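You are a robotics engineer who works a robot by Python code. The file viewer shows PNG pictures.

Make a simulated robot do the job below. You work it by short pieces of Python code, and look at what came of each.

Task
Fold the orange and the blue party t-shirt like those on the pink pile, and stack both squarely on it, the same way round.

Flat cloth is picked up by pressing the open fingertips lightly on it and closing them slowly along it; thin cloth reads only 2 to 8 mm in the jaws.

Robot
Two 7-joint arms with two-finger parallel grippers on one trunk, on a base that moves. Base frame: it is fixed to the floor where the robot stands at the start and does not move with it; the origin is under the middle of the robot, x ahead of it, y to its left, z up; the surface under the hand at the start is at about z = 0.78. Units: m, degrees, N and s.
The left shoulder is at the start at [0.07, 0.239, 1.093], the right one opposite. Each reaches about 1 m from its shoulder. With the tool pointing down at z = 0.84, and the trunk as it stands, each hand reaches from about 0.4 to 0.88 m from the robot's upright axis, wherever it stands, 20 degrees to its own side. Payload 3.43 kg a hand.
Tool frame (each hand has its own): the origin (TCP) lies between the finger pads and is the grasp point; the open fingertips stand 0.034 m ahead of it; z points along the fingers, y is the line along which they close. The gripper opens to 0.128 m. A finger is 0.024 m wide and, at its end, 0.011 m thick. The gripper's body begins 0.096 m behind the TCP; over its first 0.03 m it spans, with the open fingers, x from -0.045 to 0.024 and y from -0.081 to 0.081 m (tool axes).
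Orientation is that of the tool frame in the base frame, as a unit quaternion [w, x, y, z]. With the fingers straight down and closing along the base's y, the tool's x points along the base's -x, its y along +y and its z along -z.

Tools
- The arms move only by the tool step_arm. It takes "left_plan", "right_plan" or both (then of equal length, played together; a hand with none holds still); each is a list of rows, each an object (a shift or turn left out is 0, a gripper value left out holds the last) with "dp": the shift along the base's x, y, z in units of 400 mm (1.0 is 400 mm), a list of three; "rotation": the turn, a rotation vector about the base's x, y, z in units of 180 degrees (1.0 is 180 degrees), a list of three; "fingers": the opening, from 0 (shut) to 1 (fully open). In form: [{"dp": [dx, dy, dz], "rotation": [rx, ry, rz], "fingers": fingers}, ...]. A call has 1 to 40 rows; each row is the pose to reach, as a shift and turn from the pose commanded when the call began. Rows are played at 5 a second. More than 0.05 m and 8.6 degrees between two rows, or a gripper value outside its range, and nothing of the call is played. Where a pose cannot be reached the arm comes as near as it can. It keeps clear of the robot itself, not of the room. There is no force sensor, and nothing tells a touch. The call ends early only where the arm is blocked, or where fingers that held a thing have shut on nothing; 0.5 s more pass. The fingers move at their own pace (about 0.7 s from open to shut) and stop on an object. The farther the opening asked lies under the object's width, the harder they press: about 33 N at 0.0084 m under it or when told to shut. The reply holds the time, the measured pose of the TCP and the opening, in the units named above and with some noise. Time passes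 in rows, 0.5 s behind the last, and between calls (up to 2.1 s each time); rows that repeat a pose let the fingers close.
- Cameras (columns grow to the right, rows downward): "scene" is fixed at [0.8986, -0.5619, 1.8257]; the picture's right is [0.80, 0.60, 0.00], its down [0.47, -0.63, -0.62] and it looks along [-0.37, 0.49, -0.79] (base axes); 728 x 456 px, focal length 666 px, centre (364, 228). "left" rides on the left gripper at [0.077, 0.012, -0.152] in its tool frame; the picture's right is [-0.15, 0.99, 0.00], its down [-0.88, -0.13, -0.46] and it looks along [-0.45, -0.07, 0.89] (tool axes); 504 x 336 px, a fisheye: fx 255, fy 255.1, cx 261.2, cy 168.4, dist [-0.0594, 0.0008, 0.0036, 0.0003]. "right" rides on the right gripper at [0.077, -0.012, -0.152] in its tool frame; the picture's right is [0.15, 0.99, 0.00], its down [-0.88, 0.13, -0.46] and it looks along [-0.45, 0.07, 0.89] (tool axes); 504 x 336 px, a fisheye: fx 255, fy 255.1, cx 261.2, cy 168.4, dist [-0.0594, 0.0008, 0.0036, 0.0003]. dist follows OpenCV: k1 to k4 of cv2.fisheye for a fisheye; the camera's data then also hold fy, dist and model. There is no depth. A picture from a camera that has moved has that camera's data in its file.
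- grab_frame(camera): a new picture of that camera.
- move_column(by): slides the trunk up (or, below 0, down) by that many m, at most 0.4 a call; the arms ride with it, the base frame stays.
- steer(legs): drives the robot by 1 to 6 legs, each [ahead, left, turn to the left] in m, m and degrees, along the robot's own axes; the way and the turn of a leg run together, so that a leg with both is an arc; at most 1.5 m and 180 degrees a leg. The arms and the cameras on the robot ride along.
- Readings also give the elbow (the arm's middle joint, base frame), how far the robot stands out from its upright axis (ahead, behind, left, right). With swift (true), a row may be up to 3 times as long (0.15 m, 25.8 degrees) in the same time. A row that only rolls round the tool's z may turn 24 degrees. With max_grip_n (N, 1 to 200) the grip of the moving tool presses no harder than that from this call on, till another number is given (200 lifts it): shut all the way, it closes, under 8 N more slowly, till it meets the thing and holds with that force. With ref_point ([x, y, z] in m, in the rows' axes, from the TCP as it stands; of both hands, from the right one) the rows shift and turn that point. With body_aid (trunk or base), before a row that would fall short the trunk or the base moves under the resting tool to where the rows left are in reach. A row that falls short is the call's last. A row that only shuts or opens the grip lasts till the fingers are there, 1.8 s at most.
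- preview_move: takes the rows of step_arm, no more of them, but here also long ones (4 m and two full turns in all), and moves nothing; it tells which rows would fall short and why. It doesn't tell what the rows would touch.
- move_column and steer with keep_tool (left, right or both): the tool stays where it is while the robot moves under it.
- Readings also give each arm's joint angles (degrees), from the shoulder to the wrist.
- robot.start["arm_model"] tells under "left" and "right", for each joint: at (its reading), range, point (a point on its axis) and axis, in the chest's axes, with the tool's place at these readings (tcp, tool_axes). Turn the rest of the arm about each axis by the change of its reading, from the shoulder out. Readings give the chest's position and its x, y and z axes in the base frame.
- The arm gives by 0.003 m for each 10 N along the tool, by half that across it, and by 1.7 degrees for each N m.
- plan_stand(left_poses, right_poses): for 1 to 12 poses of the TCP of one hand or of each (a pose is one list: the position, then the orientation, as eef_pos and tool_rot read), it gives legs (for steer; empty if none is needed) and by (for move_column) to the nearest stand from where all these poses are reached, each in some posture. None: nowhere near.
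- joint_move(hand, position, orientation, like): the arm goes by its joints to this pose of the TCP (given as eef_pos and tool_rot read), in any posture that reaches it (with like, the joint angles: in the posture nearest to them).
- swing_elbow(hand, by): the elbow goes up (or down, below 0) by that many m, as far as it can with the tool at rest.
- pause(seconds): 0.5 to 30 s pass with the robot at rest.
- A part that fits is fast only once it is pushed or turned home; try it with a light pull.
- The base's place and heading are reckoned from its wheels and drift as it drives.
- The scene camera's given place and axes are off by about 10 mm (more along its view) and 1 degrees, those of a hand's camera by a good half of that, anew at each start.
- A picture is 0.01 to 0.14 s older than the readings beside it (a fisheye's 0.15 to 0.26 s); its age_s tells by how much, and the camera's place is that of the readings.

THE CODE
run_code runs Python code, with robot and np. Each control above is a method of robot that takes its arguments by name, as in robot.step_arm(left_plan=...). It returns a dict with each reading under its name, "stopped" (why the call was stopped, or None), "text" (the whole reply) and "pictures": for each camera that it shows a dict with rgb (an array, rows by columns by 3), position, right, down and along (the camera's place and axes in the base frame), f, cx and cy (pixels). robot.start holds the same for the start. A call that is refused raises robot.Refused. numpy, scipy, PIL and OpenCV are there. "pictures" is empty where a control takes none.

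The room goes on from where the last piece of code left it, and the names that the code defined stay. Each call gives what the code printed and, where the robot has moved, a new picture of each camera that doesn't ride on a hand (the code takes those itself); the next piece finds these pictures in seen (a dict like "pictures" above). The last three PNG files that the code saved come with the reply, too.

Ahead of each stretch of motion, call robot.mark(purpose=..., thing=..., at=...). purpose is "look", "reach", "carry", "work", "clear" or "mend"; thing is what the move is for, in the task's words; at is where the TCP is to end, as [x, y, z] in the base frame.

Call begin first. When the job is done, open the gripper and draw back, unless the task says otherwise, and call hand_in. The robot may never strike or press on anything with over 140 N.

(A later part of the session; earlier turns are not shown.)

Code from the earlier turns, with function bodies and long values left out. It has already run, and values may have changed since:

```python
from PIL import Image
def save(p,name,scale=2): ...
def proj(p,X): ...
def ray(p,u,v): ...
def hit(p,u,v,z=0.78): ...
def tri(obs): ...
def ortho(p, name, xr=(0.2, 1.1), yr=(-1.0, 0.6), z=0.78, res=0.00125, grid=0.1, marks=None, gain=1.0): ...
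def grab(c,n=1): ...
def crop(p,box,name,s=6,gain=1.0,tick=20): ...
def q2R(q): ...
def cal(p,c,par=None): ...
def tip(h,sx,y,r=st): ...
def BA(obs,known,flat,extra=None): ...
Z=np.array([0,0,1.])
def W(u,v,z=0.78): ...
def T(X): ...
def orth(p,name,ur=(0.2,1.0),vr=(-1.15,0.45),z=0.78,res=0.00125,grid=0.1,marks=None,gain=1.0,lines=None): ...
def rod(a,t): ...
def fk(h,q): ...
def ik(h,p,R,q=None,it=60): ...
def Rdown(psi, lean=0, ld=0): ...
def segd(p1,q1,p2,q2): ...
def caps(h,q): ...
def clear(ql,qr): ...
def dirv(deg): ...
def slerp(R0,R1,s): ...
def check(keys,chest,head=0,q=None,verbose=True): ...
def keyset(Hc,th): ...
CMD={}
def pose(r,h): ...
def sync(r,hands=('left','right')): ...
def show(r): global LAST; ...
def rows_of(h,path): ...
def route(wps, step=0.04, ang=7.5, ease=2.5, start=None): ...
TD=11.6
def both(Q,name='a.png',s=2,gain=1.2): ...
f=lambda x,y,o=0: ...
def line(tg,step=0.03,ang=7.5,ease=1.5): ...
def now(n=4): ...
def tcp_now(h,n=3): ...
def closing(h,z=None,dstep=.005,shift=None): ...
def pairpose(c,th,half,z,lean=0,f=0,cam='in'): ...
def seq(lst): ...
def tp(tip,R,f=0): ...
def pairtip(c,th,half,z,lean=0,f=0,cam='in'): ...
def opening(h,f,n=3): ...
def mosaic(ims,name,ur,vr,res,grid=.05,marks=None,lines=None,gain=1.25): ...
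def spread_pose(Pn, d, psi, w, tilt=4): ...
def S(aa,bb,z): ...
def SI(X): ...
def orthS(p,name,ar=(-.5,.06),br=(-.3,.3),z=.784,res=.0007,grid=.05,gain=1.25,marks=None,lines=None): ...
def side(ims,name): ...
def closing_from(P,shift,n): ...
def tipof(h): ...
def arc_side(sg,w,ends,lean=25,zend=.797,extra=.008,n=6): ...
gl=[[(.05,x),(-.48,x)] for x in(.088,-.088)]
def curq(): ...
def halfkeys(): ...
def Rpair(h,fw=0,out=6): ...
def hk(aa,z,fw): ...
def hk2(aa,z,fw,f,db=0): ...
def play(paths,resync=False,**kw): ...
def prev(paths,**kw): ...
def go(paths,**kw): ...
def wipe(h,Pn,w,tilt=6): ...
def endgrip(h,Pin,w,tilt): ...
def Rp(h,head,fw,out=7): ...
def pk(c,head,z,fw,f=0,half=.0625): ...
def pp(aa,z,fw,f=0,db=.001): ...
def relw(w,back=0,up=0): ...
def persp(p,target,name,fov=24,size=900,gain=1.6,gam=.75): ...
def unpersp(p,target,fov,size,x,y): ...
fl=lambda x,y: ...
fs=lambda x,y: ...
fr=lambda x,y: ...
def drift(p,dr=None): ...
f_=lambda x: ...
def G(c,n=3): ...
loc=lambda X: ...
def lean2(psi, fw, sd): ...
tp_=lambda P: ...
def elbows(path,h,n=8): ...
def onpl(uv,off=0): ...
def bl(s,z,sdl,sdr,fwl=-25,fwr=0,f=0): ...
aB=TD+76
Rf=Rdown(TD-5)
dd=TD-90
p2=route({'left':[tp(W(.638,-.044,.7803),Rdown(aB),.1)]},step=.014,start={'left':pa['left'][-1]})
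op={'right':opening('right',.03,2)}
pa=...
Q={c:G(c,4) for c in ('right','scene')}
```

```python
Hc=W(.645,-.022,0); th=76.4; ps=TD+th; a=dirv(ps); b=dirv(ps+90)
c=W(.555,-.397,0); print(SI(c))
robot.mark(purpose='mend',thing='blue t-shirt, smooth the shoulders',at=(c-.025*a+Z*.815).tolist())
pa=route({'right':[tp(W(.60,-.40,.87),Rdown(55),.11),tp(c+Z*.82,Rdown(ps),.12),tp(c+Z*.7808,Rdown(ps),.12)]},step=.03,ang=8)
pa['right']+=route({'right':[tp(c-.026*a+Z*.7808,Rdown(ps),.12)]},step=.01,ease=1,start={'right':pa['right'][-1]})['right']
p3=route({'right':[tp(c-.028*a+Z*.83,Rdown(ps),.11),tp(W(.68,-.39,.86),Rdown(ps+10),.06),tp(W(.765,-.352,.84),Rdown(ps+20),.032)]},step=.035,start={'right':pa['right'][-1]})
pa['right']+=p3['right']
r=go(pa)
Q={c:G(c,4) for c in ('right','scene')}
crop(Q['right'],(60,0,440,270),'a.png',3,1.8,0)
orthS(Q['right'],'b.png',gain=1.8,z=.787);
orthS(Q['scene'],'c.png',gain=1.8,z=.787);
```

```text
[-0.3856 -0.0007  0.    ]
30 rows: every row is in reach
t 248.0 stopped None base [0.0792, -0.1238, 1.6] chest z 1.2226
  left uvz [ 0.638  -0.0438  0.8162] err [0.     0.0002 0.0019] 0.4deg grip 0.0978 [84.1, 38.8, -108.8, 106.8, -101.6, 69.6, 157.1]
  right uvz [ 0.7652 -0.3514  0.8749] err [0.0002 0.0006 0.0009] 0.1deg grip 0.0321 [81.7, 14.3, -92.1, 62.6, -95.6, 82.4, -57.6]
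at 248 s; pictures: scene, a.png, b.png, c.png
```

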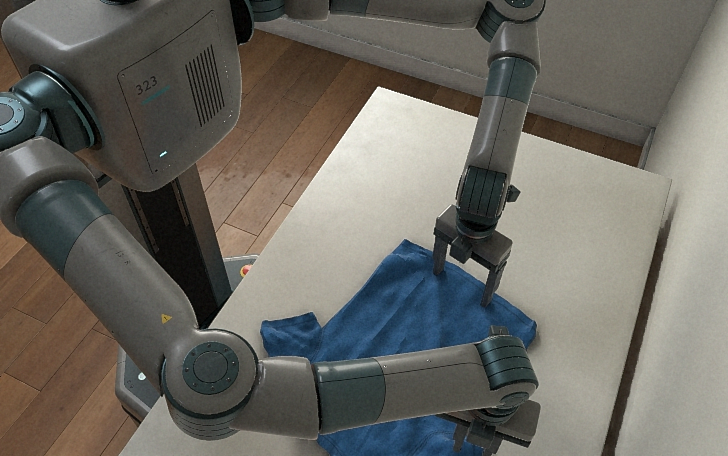

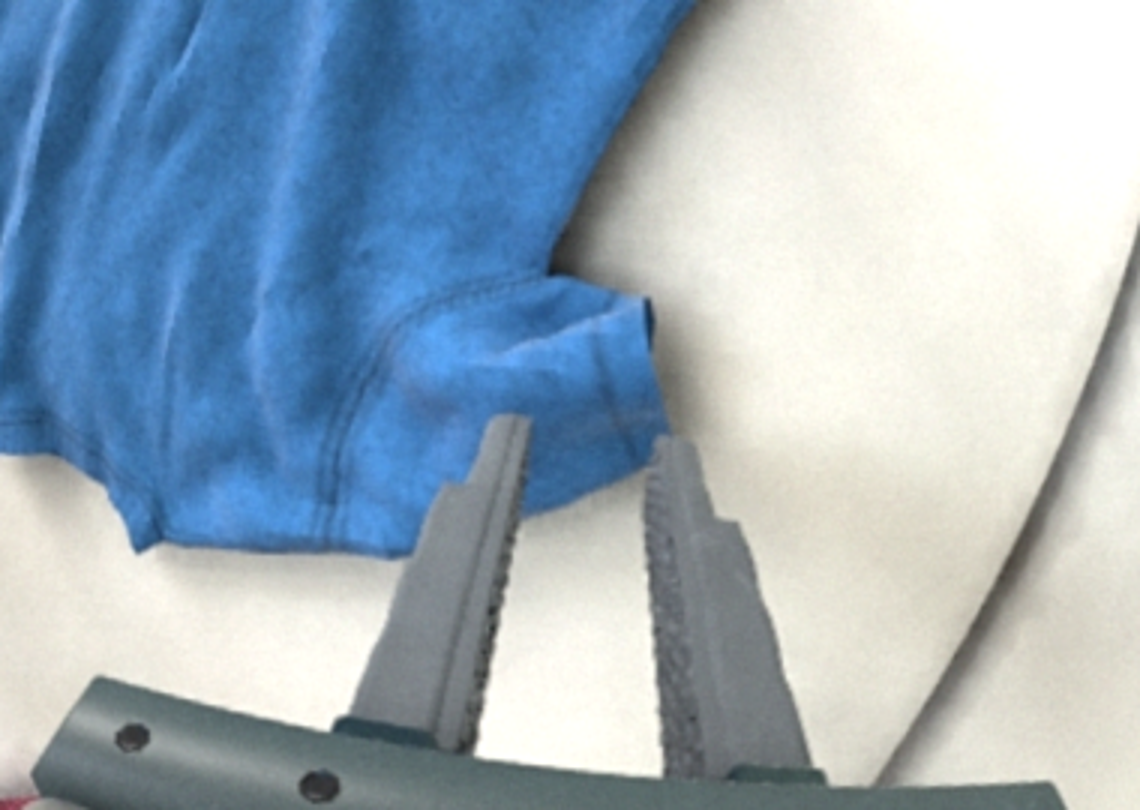

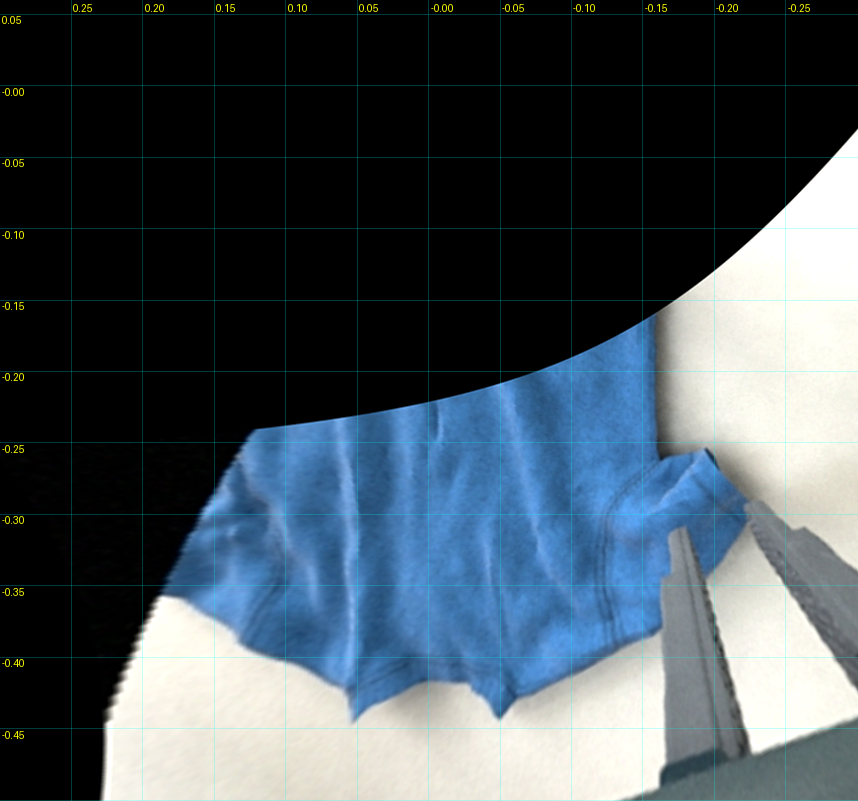

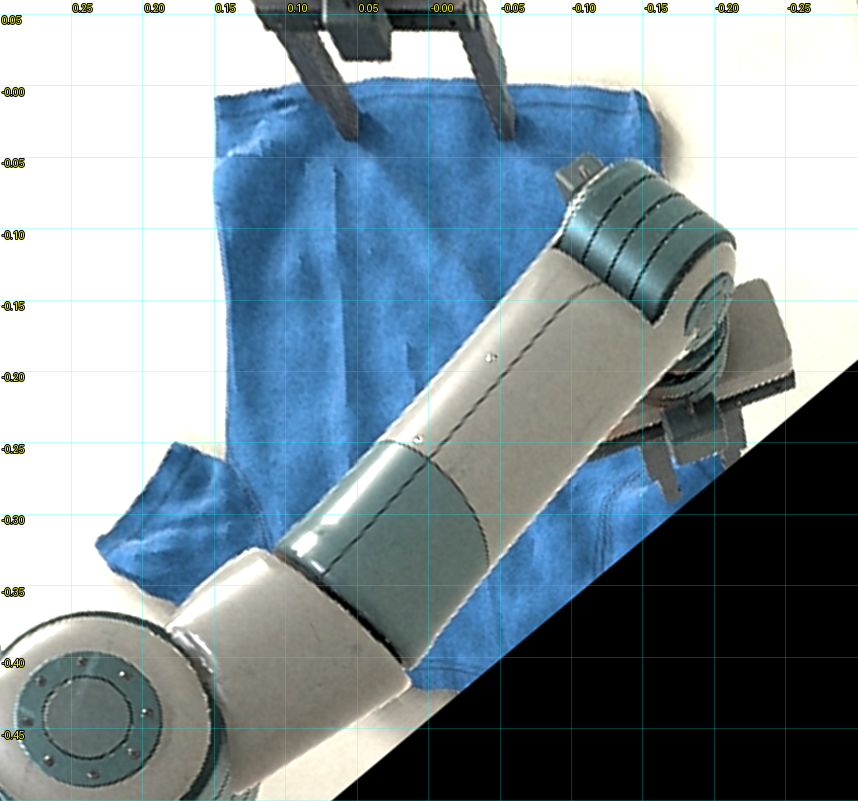

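```python
import inspect
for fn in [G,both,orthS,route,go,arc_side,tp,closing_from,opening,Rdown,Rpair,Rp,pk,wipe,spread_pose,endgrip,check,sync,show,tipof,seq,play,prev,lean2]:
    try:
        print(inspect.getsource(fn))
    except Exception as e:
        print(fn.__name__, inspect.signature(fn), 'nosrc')
ps_=G('scene',4)
im=orthS(ps_,'a.png',(-.52,.08),(-.32,.32),.785,0.0008,1.0,gl)
print(tipof('left'),tipof('right'),SI(tipof('left')),SI(tipof('right')))
```

```text
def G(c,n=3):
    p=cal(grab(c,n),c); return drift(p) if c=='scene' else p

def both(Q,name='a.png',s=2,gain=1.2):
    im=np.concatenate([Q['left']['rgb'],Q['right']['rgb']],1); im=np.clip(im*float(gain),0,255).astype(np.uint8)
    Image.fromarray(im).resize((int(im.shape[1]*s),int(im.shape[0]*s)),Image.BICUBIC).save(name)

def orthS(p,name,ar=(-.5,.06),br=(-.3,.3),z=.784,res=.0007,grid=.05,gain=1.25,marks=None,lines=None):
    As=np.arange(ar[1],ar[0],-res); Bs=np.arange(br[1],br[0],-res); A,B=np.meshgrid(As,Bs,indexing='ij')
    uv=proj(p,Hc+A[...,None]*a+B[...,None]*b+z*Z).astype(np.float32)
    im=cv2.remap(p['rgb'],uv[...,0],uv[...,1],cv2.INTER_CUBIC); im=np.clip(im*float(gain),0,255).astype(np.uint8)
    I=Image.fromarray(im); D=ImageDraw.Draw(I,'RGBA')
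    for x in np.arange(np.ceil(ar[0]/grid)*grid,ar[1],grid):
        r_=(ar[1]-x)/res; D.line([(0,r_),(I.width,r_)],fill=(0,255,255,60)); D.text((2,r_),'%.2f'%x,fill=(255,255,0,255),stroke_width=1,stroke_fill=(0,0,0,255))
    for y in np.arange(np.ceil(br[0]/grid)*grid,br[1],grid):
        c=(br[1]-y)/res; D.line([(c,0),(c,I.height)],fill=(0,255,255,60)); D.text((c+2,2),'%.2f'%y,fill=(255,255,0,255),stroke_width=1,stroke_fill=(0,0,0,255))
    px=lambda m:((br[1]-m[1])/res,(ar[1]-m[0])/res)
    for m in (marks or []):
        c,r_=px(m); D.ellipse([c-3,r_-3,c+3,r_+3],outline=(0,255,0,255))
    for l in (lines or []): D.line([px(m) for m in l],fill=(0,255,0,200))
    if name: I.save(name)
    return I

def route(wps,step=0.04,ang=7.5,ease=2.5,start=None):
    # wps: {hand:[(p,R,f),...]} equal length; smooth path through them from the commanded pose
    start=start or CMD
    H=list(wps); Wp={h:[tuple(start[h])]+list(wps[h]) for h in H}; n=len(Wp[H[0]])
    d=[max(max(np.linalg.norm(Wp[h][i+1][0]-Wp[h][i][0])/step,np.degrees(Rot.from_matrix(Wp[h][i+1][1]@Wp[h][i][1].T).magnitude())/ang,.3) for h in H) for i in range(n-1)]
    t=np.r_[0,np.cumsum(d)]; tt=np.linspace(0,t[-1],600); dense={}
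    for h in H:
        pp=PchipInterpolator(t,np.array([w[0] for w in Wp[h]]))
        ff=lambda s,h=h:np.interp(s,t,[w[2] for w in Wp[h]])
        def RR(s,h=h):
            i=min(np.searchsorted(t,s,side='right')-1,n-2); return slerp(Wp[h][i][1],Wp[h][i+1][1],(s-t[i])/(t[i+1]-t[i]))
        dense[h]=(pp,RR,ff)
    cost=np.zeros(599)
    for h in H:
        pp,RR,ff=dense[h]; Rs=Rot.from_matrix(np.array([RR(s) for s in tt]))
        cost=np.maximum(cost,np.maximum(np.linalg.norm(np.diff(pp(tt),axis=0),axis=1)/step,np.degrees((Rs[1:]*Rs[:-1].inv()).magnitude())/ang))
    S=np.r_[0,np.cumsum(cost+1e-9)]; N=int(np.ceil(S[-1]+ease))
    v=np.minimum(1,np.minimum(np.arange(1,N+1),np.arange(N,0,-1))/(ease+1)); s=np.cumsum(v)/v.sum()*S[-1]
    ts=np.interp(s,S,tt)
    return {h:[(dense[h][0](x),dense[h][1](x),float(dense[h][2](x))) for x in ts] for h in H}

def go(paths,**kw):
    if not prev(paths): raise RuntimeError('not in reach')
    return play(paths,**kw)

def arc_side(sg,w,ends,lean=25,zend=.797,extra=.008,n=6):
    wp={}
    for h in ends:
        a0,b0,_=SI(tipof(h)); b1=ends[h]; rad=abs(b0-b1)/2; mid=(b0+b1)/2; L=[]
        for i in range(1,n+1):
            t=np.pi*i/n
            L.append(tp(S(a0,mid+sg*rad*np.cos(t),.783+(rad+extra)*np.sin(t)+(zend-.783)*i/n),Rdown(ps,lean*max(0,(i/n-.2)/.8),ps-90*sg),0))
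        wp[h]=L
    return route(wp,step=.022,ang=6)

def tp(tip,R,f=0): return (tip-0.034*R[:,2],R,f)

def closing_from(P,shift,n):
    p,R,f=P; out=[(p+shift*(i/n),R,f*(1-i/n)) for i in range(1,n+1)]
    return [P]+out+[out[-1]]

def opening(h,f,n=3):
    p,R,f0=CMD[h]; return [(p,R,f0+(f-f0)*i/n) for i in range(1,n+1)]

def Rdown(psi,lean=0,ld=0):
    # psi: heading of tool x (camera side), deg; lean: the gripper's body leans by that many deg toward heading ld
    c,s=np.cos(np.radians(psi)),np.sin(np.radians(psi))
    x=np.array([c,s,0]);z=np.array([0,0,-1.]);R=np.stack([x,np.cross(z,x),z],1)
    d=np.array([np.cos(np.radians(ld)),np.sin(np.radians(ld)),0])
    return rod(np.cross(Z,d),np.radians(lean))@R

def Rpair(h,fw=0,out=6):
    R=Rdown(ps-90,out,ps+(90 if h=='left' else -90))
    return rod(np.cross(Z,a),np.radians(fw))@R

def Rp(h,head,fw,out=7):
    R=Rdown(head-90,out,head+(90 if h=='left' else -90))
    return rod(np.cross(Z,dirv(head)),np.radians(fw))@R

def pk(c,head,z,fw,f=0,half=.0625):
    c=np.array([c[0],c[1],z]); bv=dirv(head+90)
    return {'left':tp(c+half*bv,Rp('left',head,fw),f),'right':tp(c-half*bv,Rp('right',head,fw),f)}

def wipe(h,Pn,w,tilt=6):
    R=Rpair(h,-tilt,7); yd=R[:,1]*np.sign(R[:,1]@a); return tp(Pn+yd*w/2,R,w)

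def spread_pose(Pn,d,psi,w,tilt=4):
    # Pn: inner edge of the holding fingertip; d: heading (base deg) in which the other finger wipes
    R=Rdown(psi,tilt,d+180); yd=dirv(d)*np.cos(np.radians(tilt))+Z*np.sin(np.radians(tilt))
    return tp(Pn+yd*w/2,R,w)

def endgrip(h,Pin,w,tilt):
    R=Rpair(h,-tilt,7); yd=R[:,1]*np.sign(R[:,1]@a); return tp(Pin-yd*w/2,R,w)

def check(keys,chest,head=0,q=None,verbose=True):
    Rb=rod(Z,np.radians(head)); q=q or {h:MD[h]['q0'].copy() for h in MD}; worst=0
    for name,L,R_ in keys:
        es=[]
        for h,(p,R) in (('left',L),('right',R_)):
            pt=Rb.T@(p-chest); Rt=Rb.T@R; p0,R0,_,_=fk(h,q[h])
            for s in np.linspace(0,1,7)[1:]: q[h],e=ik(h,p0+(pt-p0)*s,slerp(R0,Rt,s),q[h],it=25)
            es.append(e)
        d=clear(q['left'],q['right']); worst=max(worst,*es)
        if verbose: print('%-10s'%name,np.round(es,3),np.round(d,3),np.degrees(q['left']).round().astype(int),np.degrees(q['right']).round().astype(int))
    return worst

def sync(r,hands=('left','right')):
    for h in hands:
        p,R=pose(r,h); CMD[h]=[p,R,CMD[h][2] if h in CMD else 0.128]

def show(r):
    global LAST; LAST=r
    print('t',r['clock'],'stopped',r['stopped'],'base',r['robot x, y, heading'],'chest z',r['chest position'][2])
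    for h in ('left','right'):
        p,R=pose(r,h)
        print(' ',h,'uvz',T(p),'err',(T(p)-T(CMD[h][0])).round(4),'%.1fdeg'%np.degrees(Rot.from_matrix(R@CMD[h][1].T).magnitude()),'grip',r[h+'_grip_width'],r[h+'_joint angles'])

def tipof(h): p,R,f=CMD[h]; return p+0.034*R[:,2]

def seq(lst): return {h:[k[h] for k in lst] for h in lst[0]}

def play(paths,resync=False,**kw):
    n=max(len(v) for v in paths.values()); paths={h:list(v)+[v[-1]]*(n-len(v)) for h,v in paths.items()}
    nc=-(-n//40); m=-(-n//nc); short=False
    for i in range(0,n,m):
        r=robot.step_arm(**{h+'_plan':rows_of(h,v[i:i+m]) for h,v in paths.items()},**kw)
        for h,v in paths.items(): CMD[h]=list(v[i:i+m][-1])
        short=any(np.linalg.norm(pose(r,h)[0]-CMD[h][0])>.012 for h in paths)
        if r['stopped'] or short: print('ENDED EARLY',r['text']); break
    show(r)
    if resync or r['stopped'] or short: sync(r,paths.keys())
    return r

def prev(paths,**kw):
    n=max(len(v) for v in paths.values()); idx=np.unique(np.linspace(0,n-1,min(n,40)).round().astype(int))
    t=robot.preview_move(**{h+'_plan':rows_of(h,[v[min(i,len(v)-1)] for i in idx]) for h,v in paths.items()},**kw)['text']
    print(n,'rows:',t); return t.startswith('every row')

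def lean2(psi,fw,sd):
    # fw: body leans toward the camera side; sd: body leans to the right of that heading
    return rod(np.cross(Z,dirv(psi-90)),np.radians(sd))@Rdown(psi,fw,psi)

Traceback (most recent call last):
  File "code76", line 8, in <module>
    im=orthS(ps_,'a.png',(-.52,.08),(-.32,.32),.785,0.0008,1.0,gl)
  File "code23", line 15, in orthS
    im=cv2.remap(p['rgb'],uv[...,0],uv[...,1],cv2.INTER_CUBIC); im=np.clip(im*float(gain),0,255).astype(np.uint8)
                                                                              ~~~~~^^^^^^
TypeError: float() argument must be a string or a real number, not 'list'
at 248 s; pictures: none, as the robot has not moved
```

```python
ps_=G('scene',4)
im=orthS(ps_,'a.png',(-.52,.08),(-.32,.32),z=.785,res=0.0007,gain=1.1,lines=gl)
Image.fromarray(ps_['rgb'].astype(np.uint8)).resize((1456,912),Image.BICUBIC).save('b.png')
Q={h:G(h,3) for h in ('left','right')}; both(Q,'c.png',1.5,1.1)
print(SI(tipof('left')),SI(tipof('right')))
print(gl)
```

```text
[-0.023   0.0016  0.7803] [-0.2925 -0.1942  0.84  ]
[[(0.05, 0.088), (-0.48, 0.088)], [(0.05, -0.088), (-0.48, -0.088)]]
at 248 s; pictures: a.png, b.png, c.png
```

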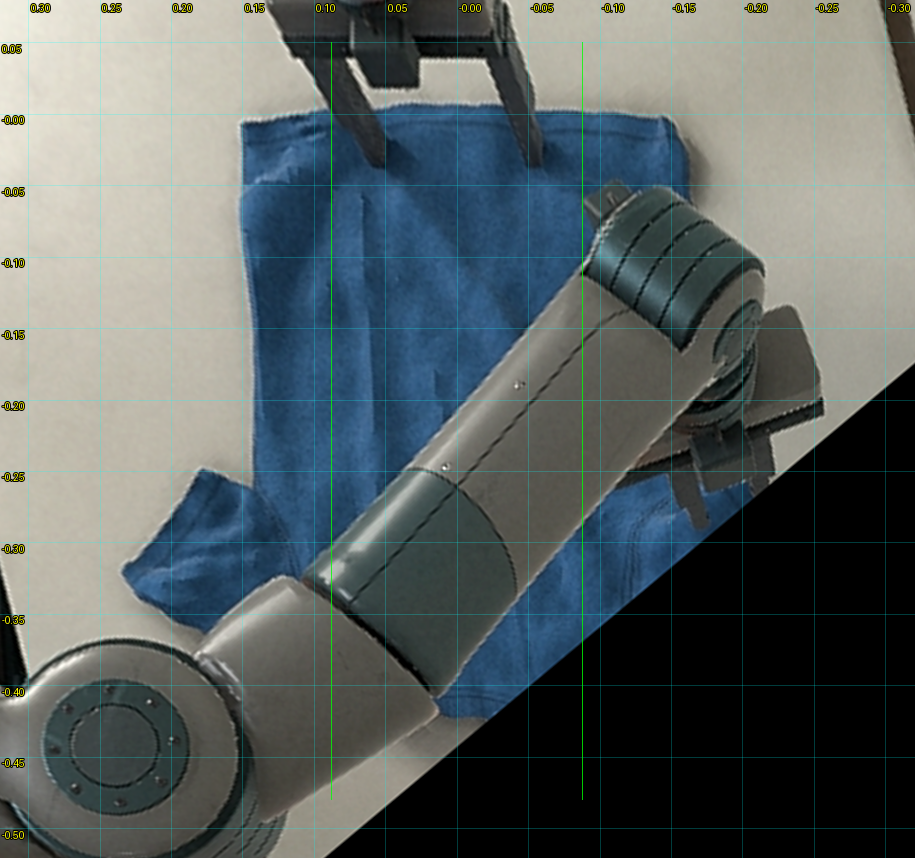

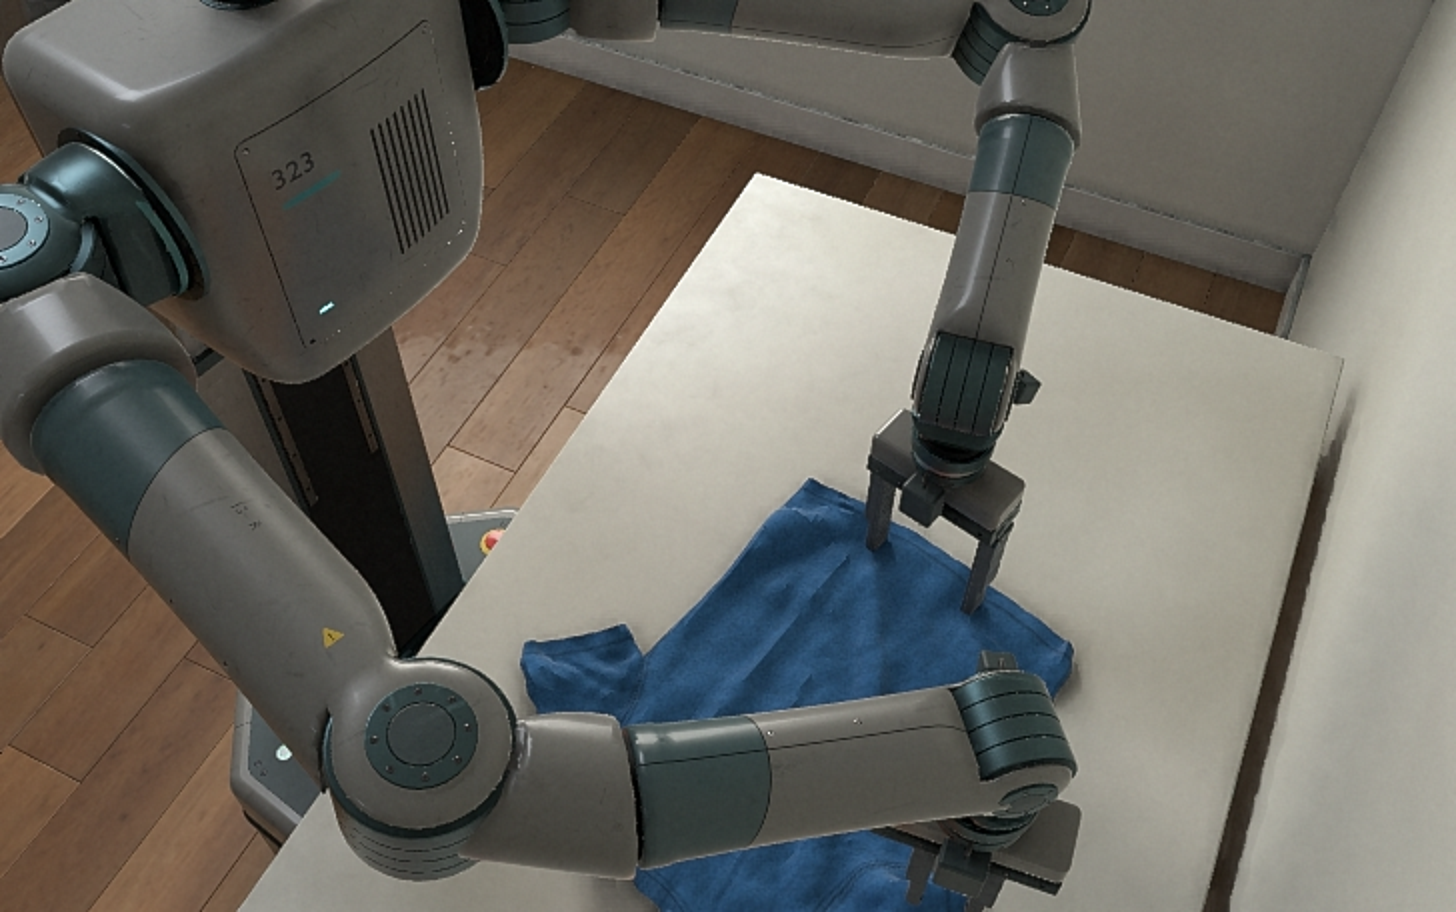

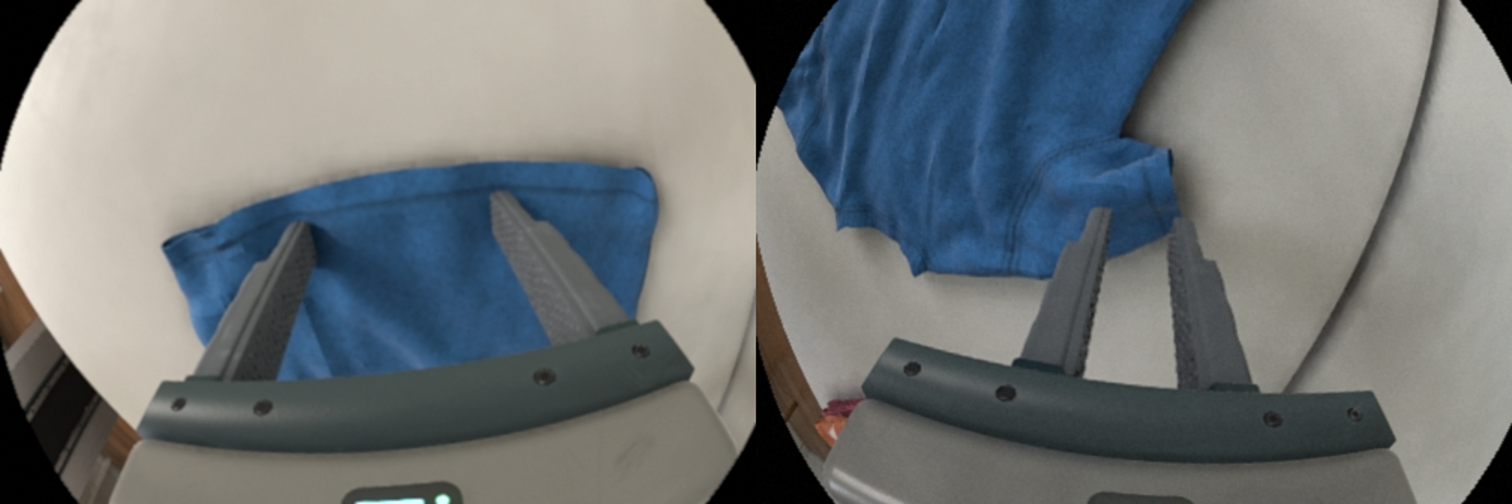

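```python
Q={h:G(h,6) for h in ('left','right')}
i1=orthS(Q['right'],None,(-.48,-.12),(-.30,.12),z=.785,res=0.0005,gain=1.3,lines=gl)
i1.save('a.png')
i2=orthS(Q['left'],None,(-.15,.06),(-.22,.2),z=.785,res=0.0005,gain=1.3,lines=gl); i2.save('b.png')
crop(Q['right'],(190,60,330,200),'c.png',7,1.5)
```

```text
at 248 s; pictures: a.png, b.png, c.png
```

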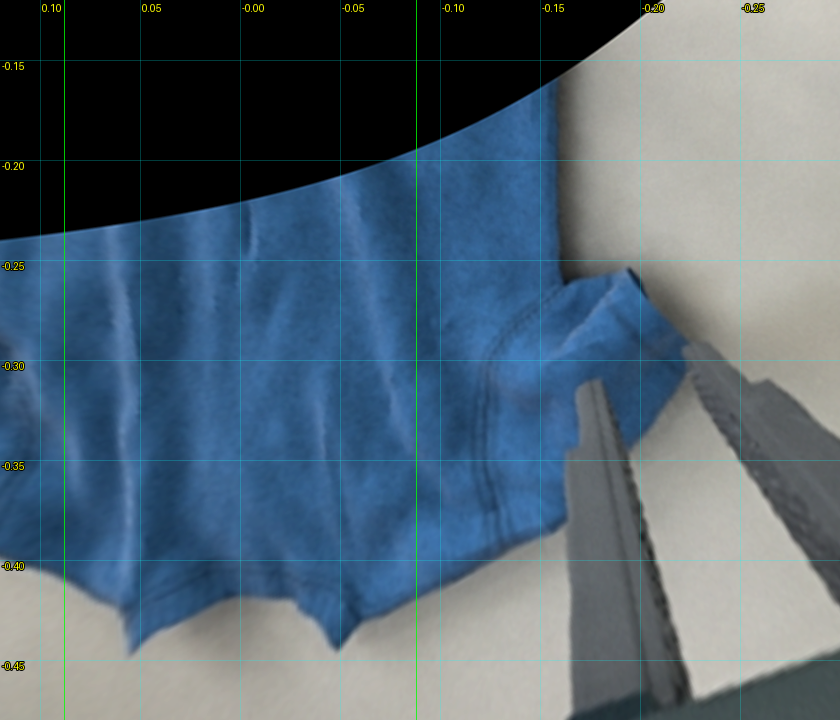

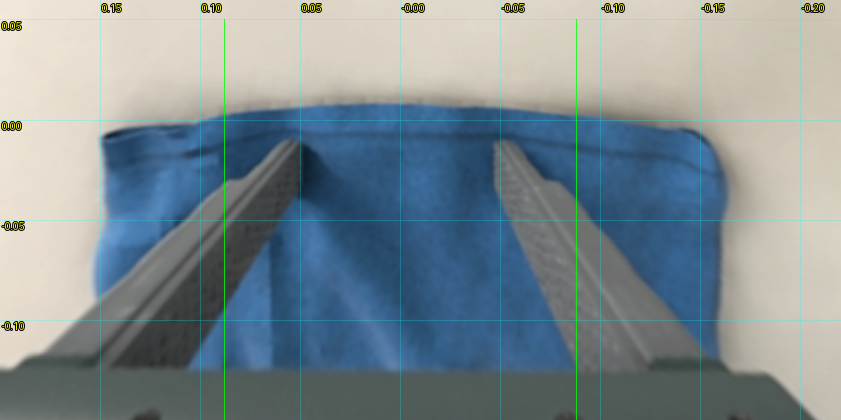

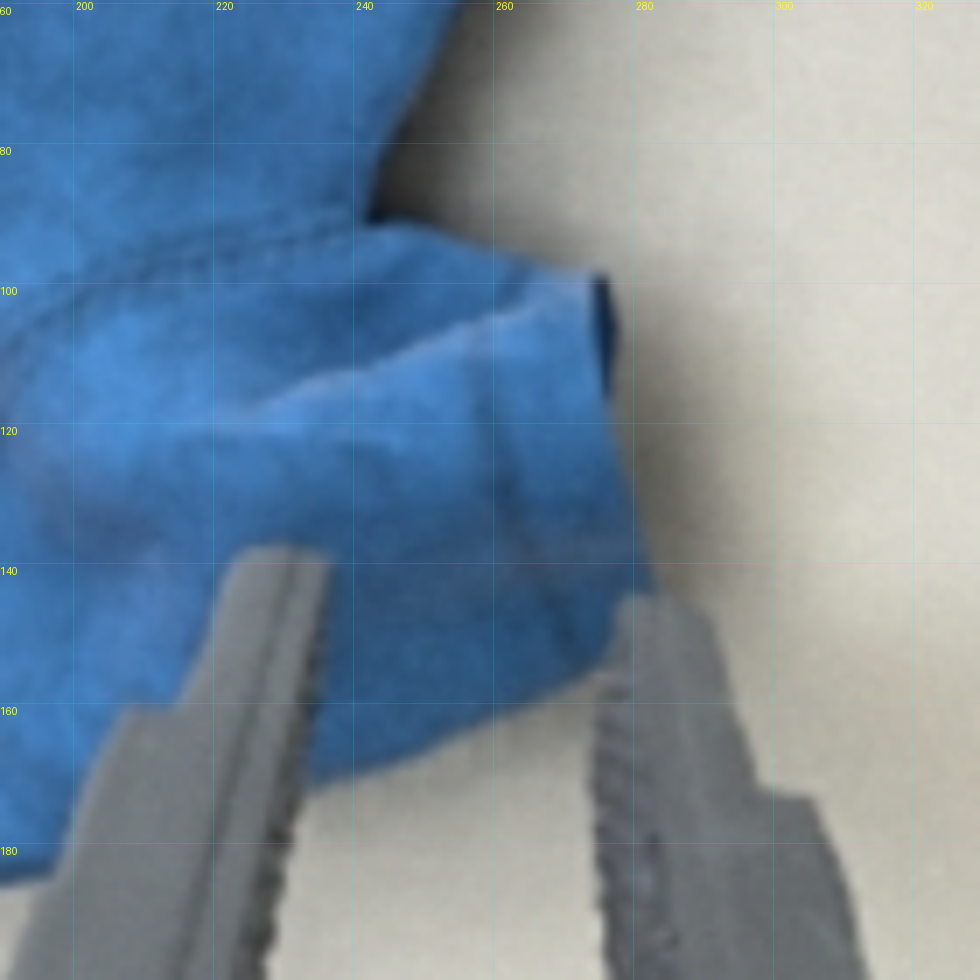

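```python
ps_=G('scene',8)
crop(ps_,(400,390,560,456),'a.png',8,1.5)
crop(ps_,(480,300,580,380),'b.png',9,1.3)
print(SI(Q['right']['position']),SI(Q['left']['position']),SI(ps_['position']))
for nm,(c,r_) in dict(cuffb=(275,99),tip=(283,146),armpit=(242,91)).items():
    print(nm,[SI(hit(Q['right'],c,r_,z)) for z in (.785,.80,.815)], [proj(ps_,hit(Q['right'],c,r_,z)).round(1) for z in (.785,.80,.815)])
```

```text
[-0.2161 -0.1568  1.0275] [ 0.0559 -0.0061  0.9678] [-0.6658 -0.2902  1.8486]
cuffb [array([-0.2541, -0.1937,  0.785 ]), array([-0.2517, -0.1914,  0.8   ]), array([-0.2494, -0.1891,  0.815 ])] [array([479.3, 443.3]), array([480.3, 437.9]), array([481.2, 432.5])]
tip [array([-0.2932, -0.2254,  0.785 ]), array([-0.2884, -0.2211,  0.8   ]), array([-0.2837, -0.2169,  0.815 ])] [array([482.2, 475. ]), array([483. , 467.8]), array([483.9, 460.5])]
armpit [array([-0.2621, -0.1619,  0.785 ]), array([-0.2592, -0.1616,  0.8   ]), array([-0.2564, -0.1613,  0.815 ])] [array([460.3, 434.6]), array([462.2, 429.8]), array([464.2, 424.8])]
at 248 s; pictures: a.png, b.png
```

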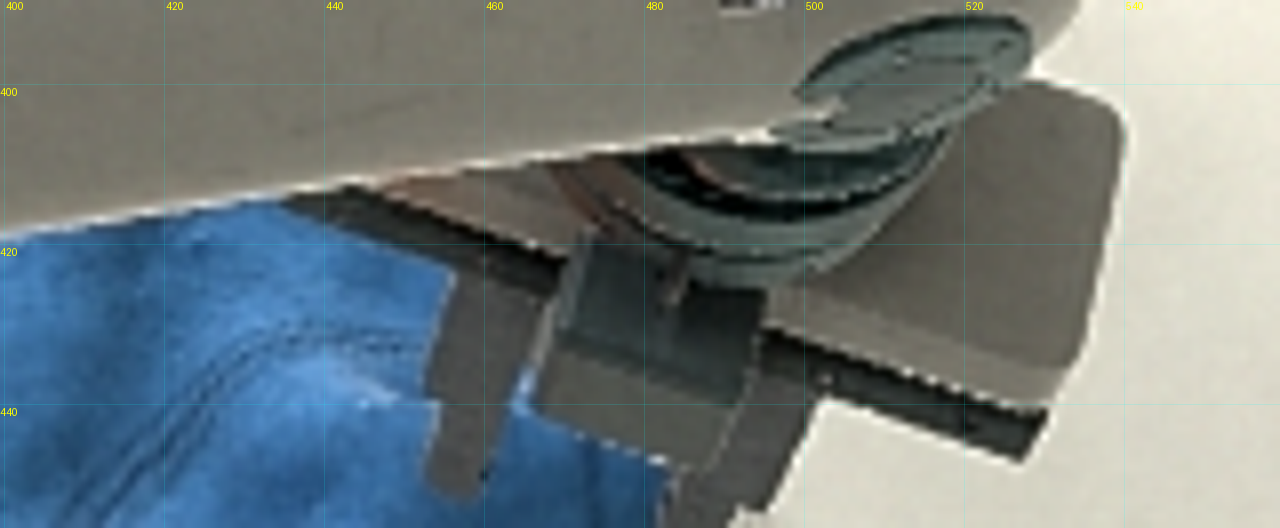

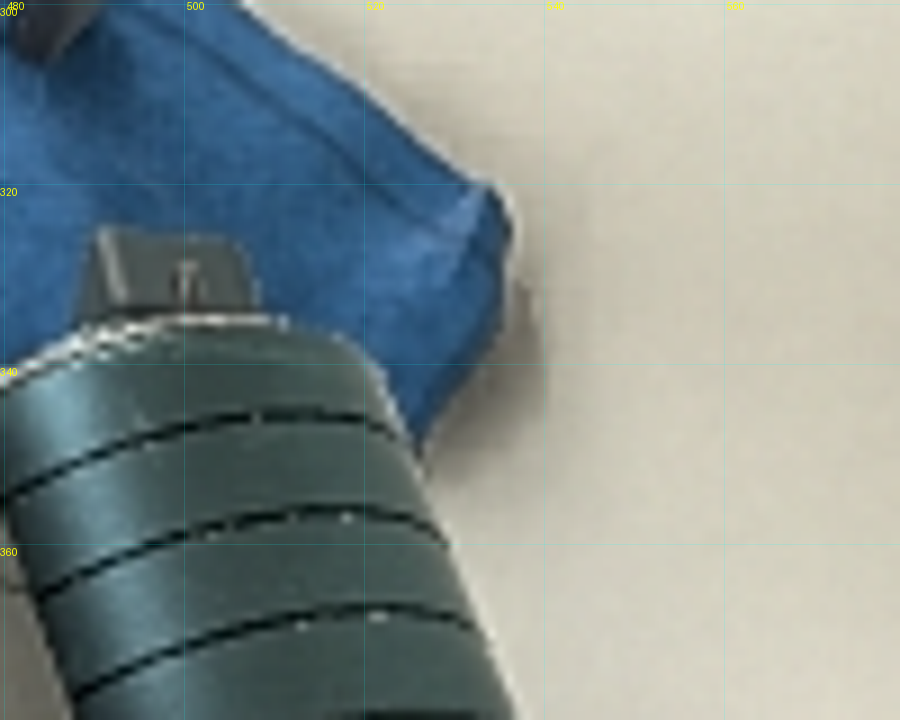

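```python
ZP=.7797
def pinchpose(edge,inw,psi,z,w=.032,on=.003):
    # edge: (a,b) of the cloth edge; inw: unit base vector pointing inward
    c=S(edge[0],edge[1],z)+inw*(w/2+on)
    return tp(c,Rdown(psi),w)
inL=b.copy(); inR=dirv(ps+20+90)
eL=(-.022,-.160); eR=(-.289,-.222)
hL=pinchpose(eL,inL,ps,.812); hR=pinchpose(eR,inR,ps+20,.818)
t0=tipof('left')
wp={'left':[tp(t0+Z*.025,CMD['left'][1],.095),tp(S(-.022,-.09,.825),Rdown(ps),.045),hL],
    'right':[tuple(CMD['right']),tp((tipof('right')+hR[0]+.034*hR[1][:,2])/2,Rdown(ps+20),.032),hR]}
path=route(wp,step=.03)
print(SI(hL[0]),SI(hR[0]))
robot.mark(purpose='reach',thing='blue t-shirt, far hem corner and sleeve',at=list(map(float,hL[0])))
go(path)
Q={h:G(h,4) for h in ('left','right')}; both(Q,'a.png',1.6,1.2)
i1=orthS(Q['right'],None,(-.42,-.2),(-.30,-.05),z=.785,res=0.0004,gain=1.3,lines=gl)
i2=orthS(Q['left'],None,(-.15,.07),(-.25,0),z=.785,res=0.0004,gain=1.3,lines=gl); side([i2,i1],'b.png')
```

```text
[-0.022 -0.141  0.846] [-0.2955 -0.2041  0.852 ]
9 rows: every row is in reach
t 251.5 stopped None base [0.0792, -0.1238, 1.6] chest z 1.2244
  left uvz [ 0.777  -0.0755  0.8452] err [ 0.0001  0.0011 -0.0008] 0.2deg grip 0.0309 [85.5, 28.0, -104.7, 76.7, -90.3, 72.4, 135.9]
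  right uvz [ 0.774  -0.358   0.8523] err [ 0.0001 -0.0007  0.0003] 0.3deg grip 0.0321 [80.0, 13.2, -92.5, 58.5, -96.3, 80.5, -60.3]
at 252 s; pictures: scene, a.png, b.png
```

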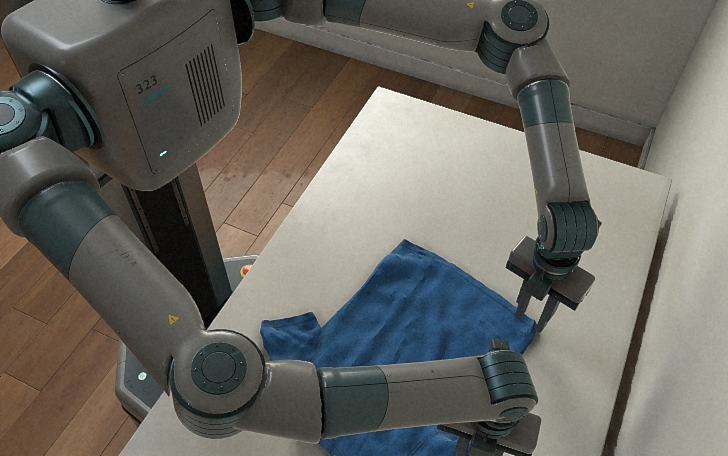

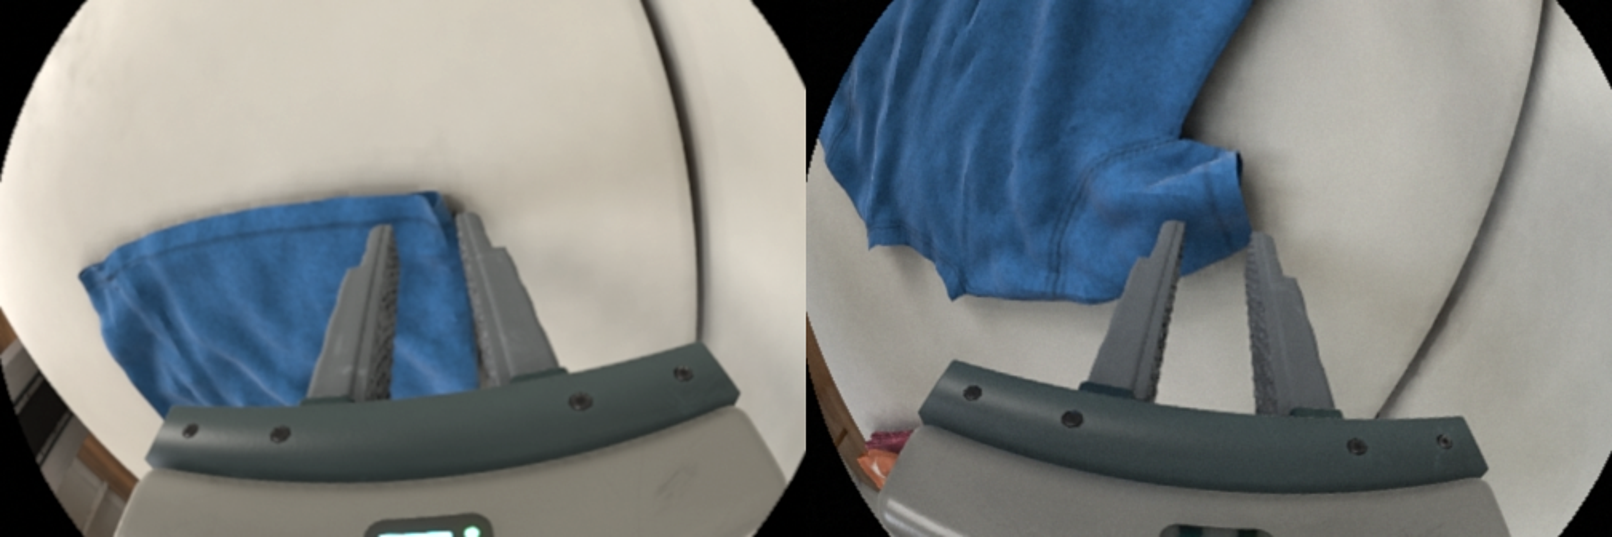

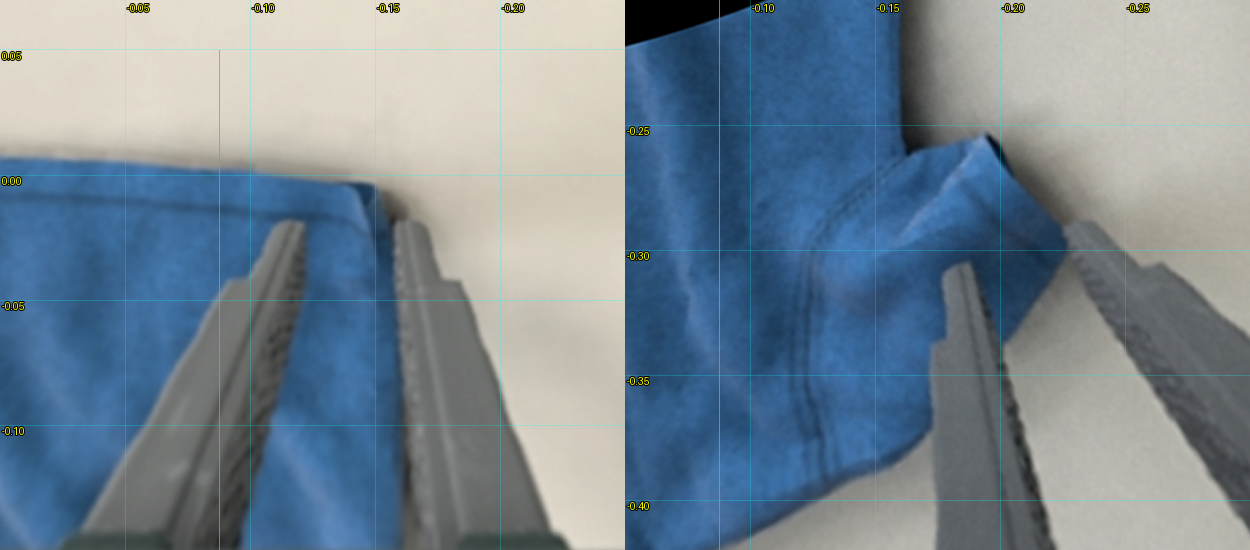

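```python
eL=(-.021,-.156); eR=(-.288,-.223)
PL=pinchpose(eL,inL,ps,ZP); PR=pinchpose(eR,inR,ps+20,.7805)
path=route({'left':[PL],'right':[PR]},step=.012,ease=2)
path={'left':path['left']+closing_from(PL,.0145*inL,7),'right':path['right']+closing_from(PR,.012*inR,7)}
robot.mark(purpose='reach',thing='blue t-shirt, far hem corner and sleeve',at=list(map(float,PL[0])))
go(path)
print(SI(tipof('left')),SI(tipof('right')))
Q={h:G(h,4) for h in ('left','right')}; both(Q,'a.png',1.6,1.2)
```

```text
15 rows: every row is in reach
t 254.7 stopped None base [0.0792, -0.1238, 1.6] chest z 1.2245
  left uvz [ 0.7602 -0.0717  0.8162] err [ 0.0011 -0.0005  0.0025] 0.5deg grip 0.0054 [83.2, 29.0, -105.5, 79.5, -93.1, 69.8, 138.5]
  right uvz [ 0.7637 -0.358   0.8169] err [ 0.0005 -0.0002  0.0024] 0.2deg grip 0.0039 [77.3, 13.4, -93.4, 58.8, -97.7, 77.9, -59.9]
[-0.021  -0.1225  0.7797] [-0.2986 -0.1939  0.7805]
at 255 s; pictures: scene, a.png
```

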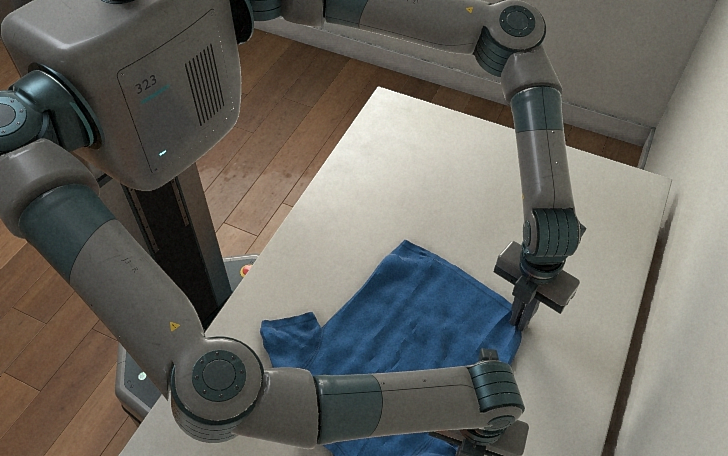

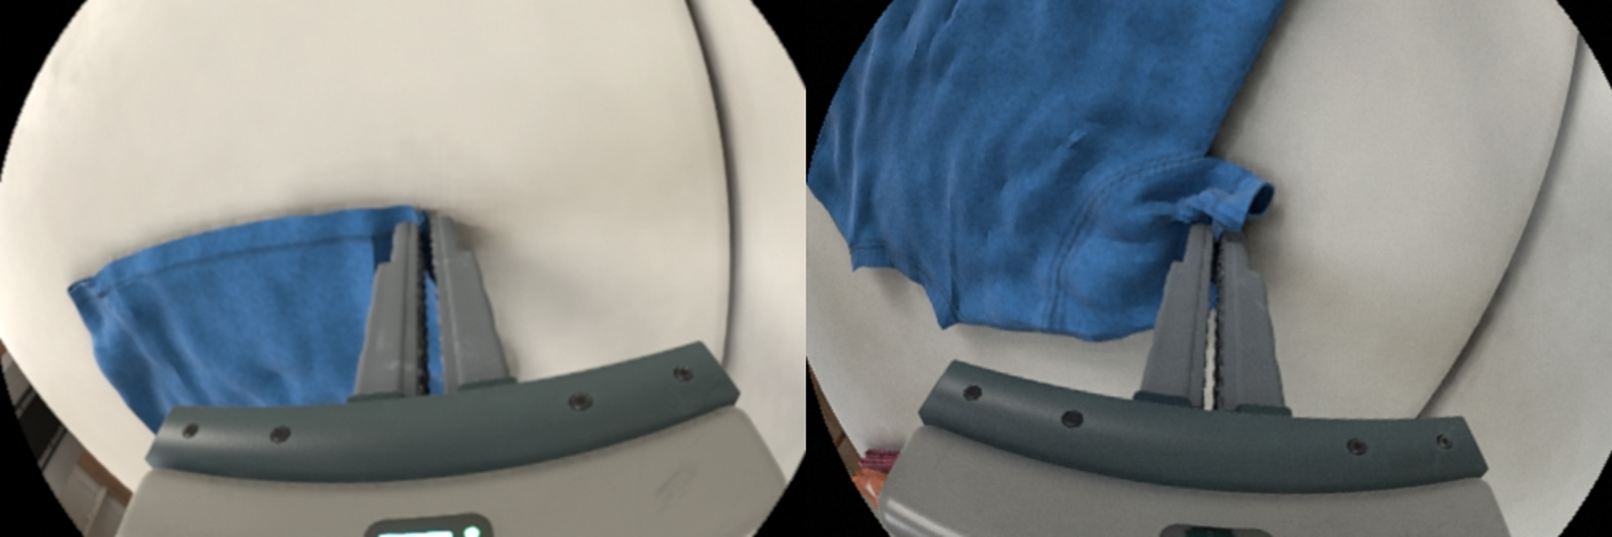

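```python
def arc_side2(sg,ends,psis,lean=25,zend=.797,extra=.008,n=6,da={}):
    wp={}
    for h in ends:
        a0,b0,_=SI(tipof(h)); b1=ends[h]; rad=abs(b0-b1)/2; mid=(b0+b1)/2; L=[]
        for i in range(1,n+1):
            t=np.pi*i/n; s=(1-np.cos(t))/2
            L.append(tp(S(a0+da.get(h,0)*s,mid+sg*rad*np.cos(t),.783+(rad+extra)*np.sin(t)+(zend-.783)*i/n),Rdown(psis[h][0]+(psis[h][1]-psis[h][0])*s,lean*max(0,(i/n-.2)/.8),ps-90*sg),0))
        wp[h]=L
    return route(wp,step=.022,ang=6)
path=arc_side2(-1,{'left':-.057,'right':.013},{'left':(ps,ps),'right':(ps+20,ps-15)},zend=.799)
robot.mark(purpose='work',thing='blue t-shirt, fold the far side in',at=list(map(float,path['right'][-1][0])))
go(path)
Q={h:G(h,4) for h in ('left','right')}; both(Q,'a.png',1.6,1.2)
ps_=G('scene',4)
i0=orthS(ps_,None,(-.48,.06),(-.25,.28),z=.79,res=0.0008,gain=1.2,lines=gl)
i1=orthS(Q['right'],None,(-.48,.06),(-.25,.28),z=.79,res=0.0008,gain=1.3,lines=gl)
side([i0,i1],'b.png')
```

```text
19 rows: every row is in reach
t 259.1 stopped None base [0.0792, -0.1238, 1.6] chest z 1.2225
  left uvz [ 0.6816 -0.0523  0.8298] err [ 0.0001  0.0001 -0.    ] 0.3deg grip 0.0033 [76.1, 43.3, -101.2, 116.2, -134.1, 70.1, 170.1]
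  right uvz [ 0.5477 -0.3064  0.83  ] err [-0.0005 -0.0006  0.0002] 0.3deg grip 0.0039 [73.2, 26.8, -102.6, 124.9, -138.6, 89.6, 31.4]
at 259 s; pictures: scene, a.png, b.png
```

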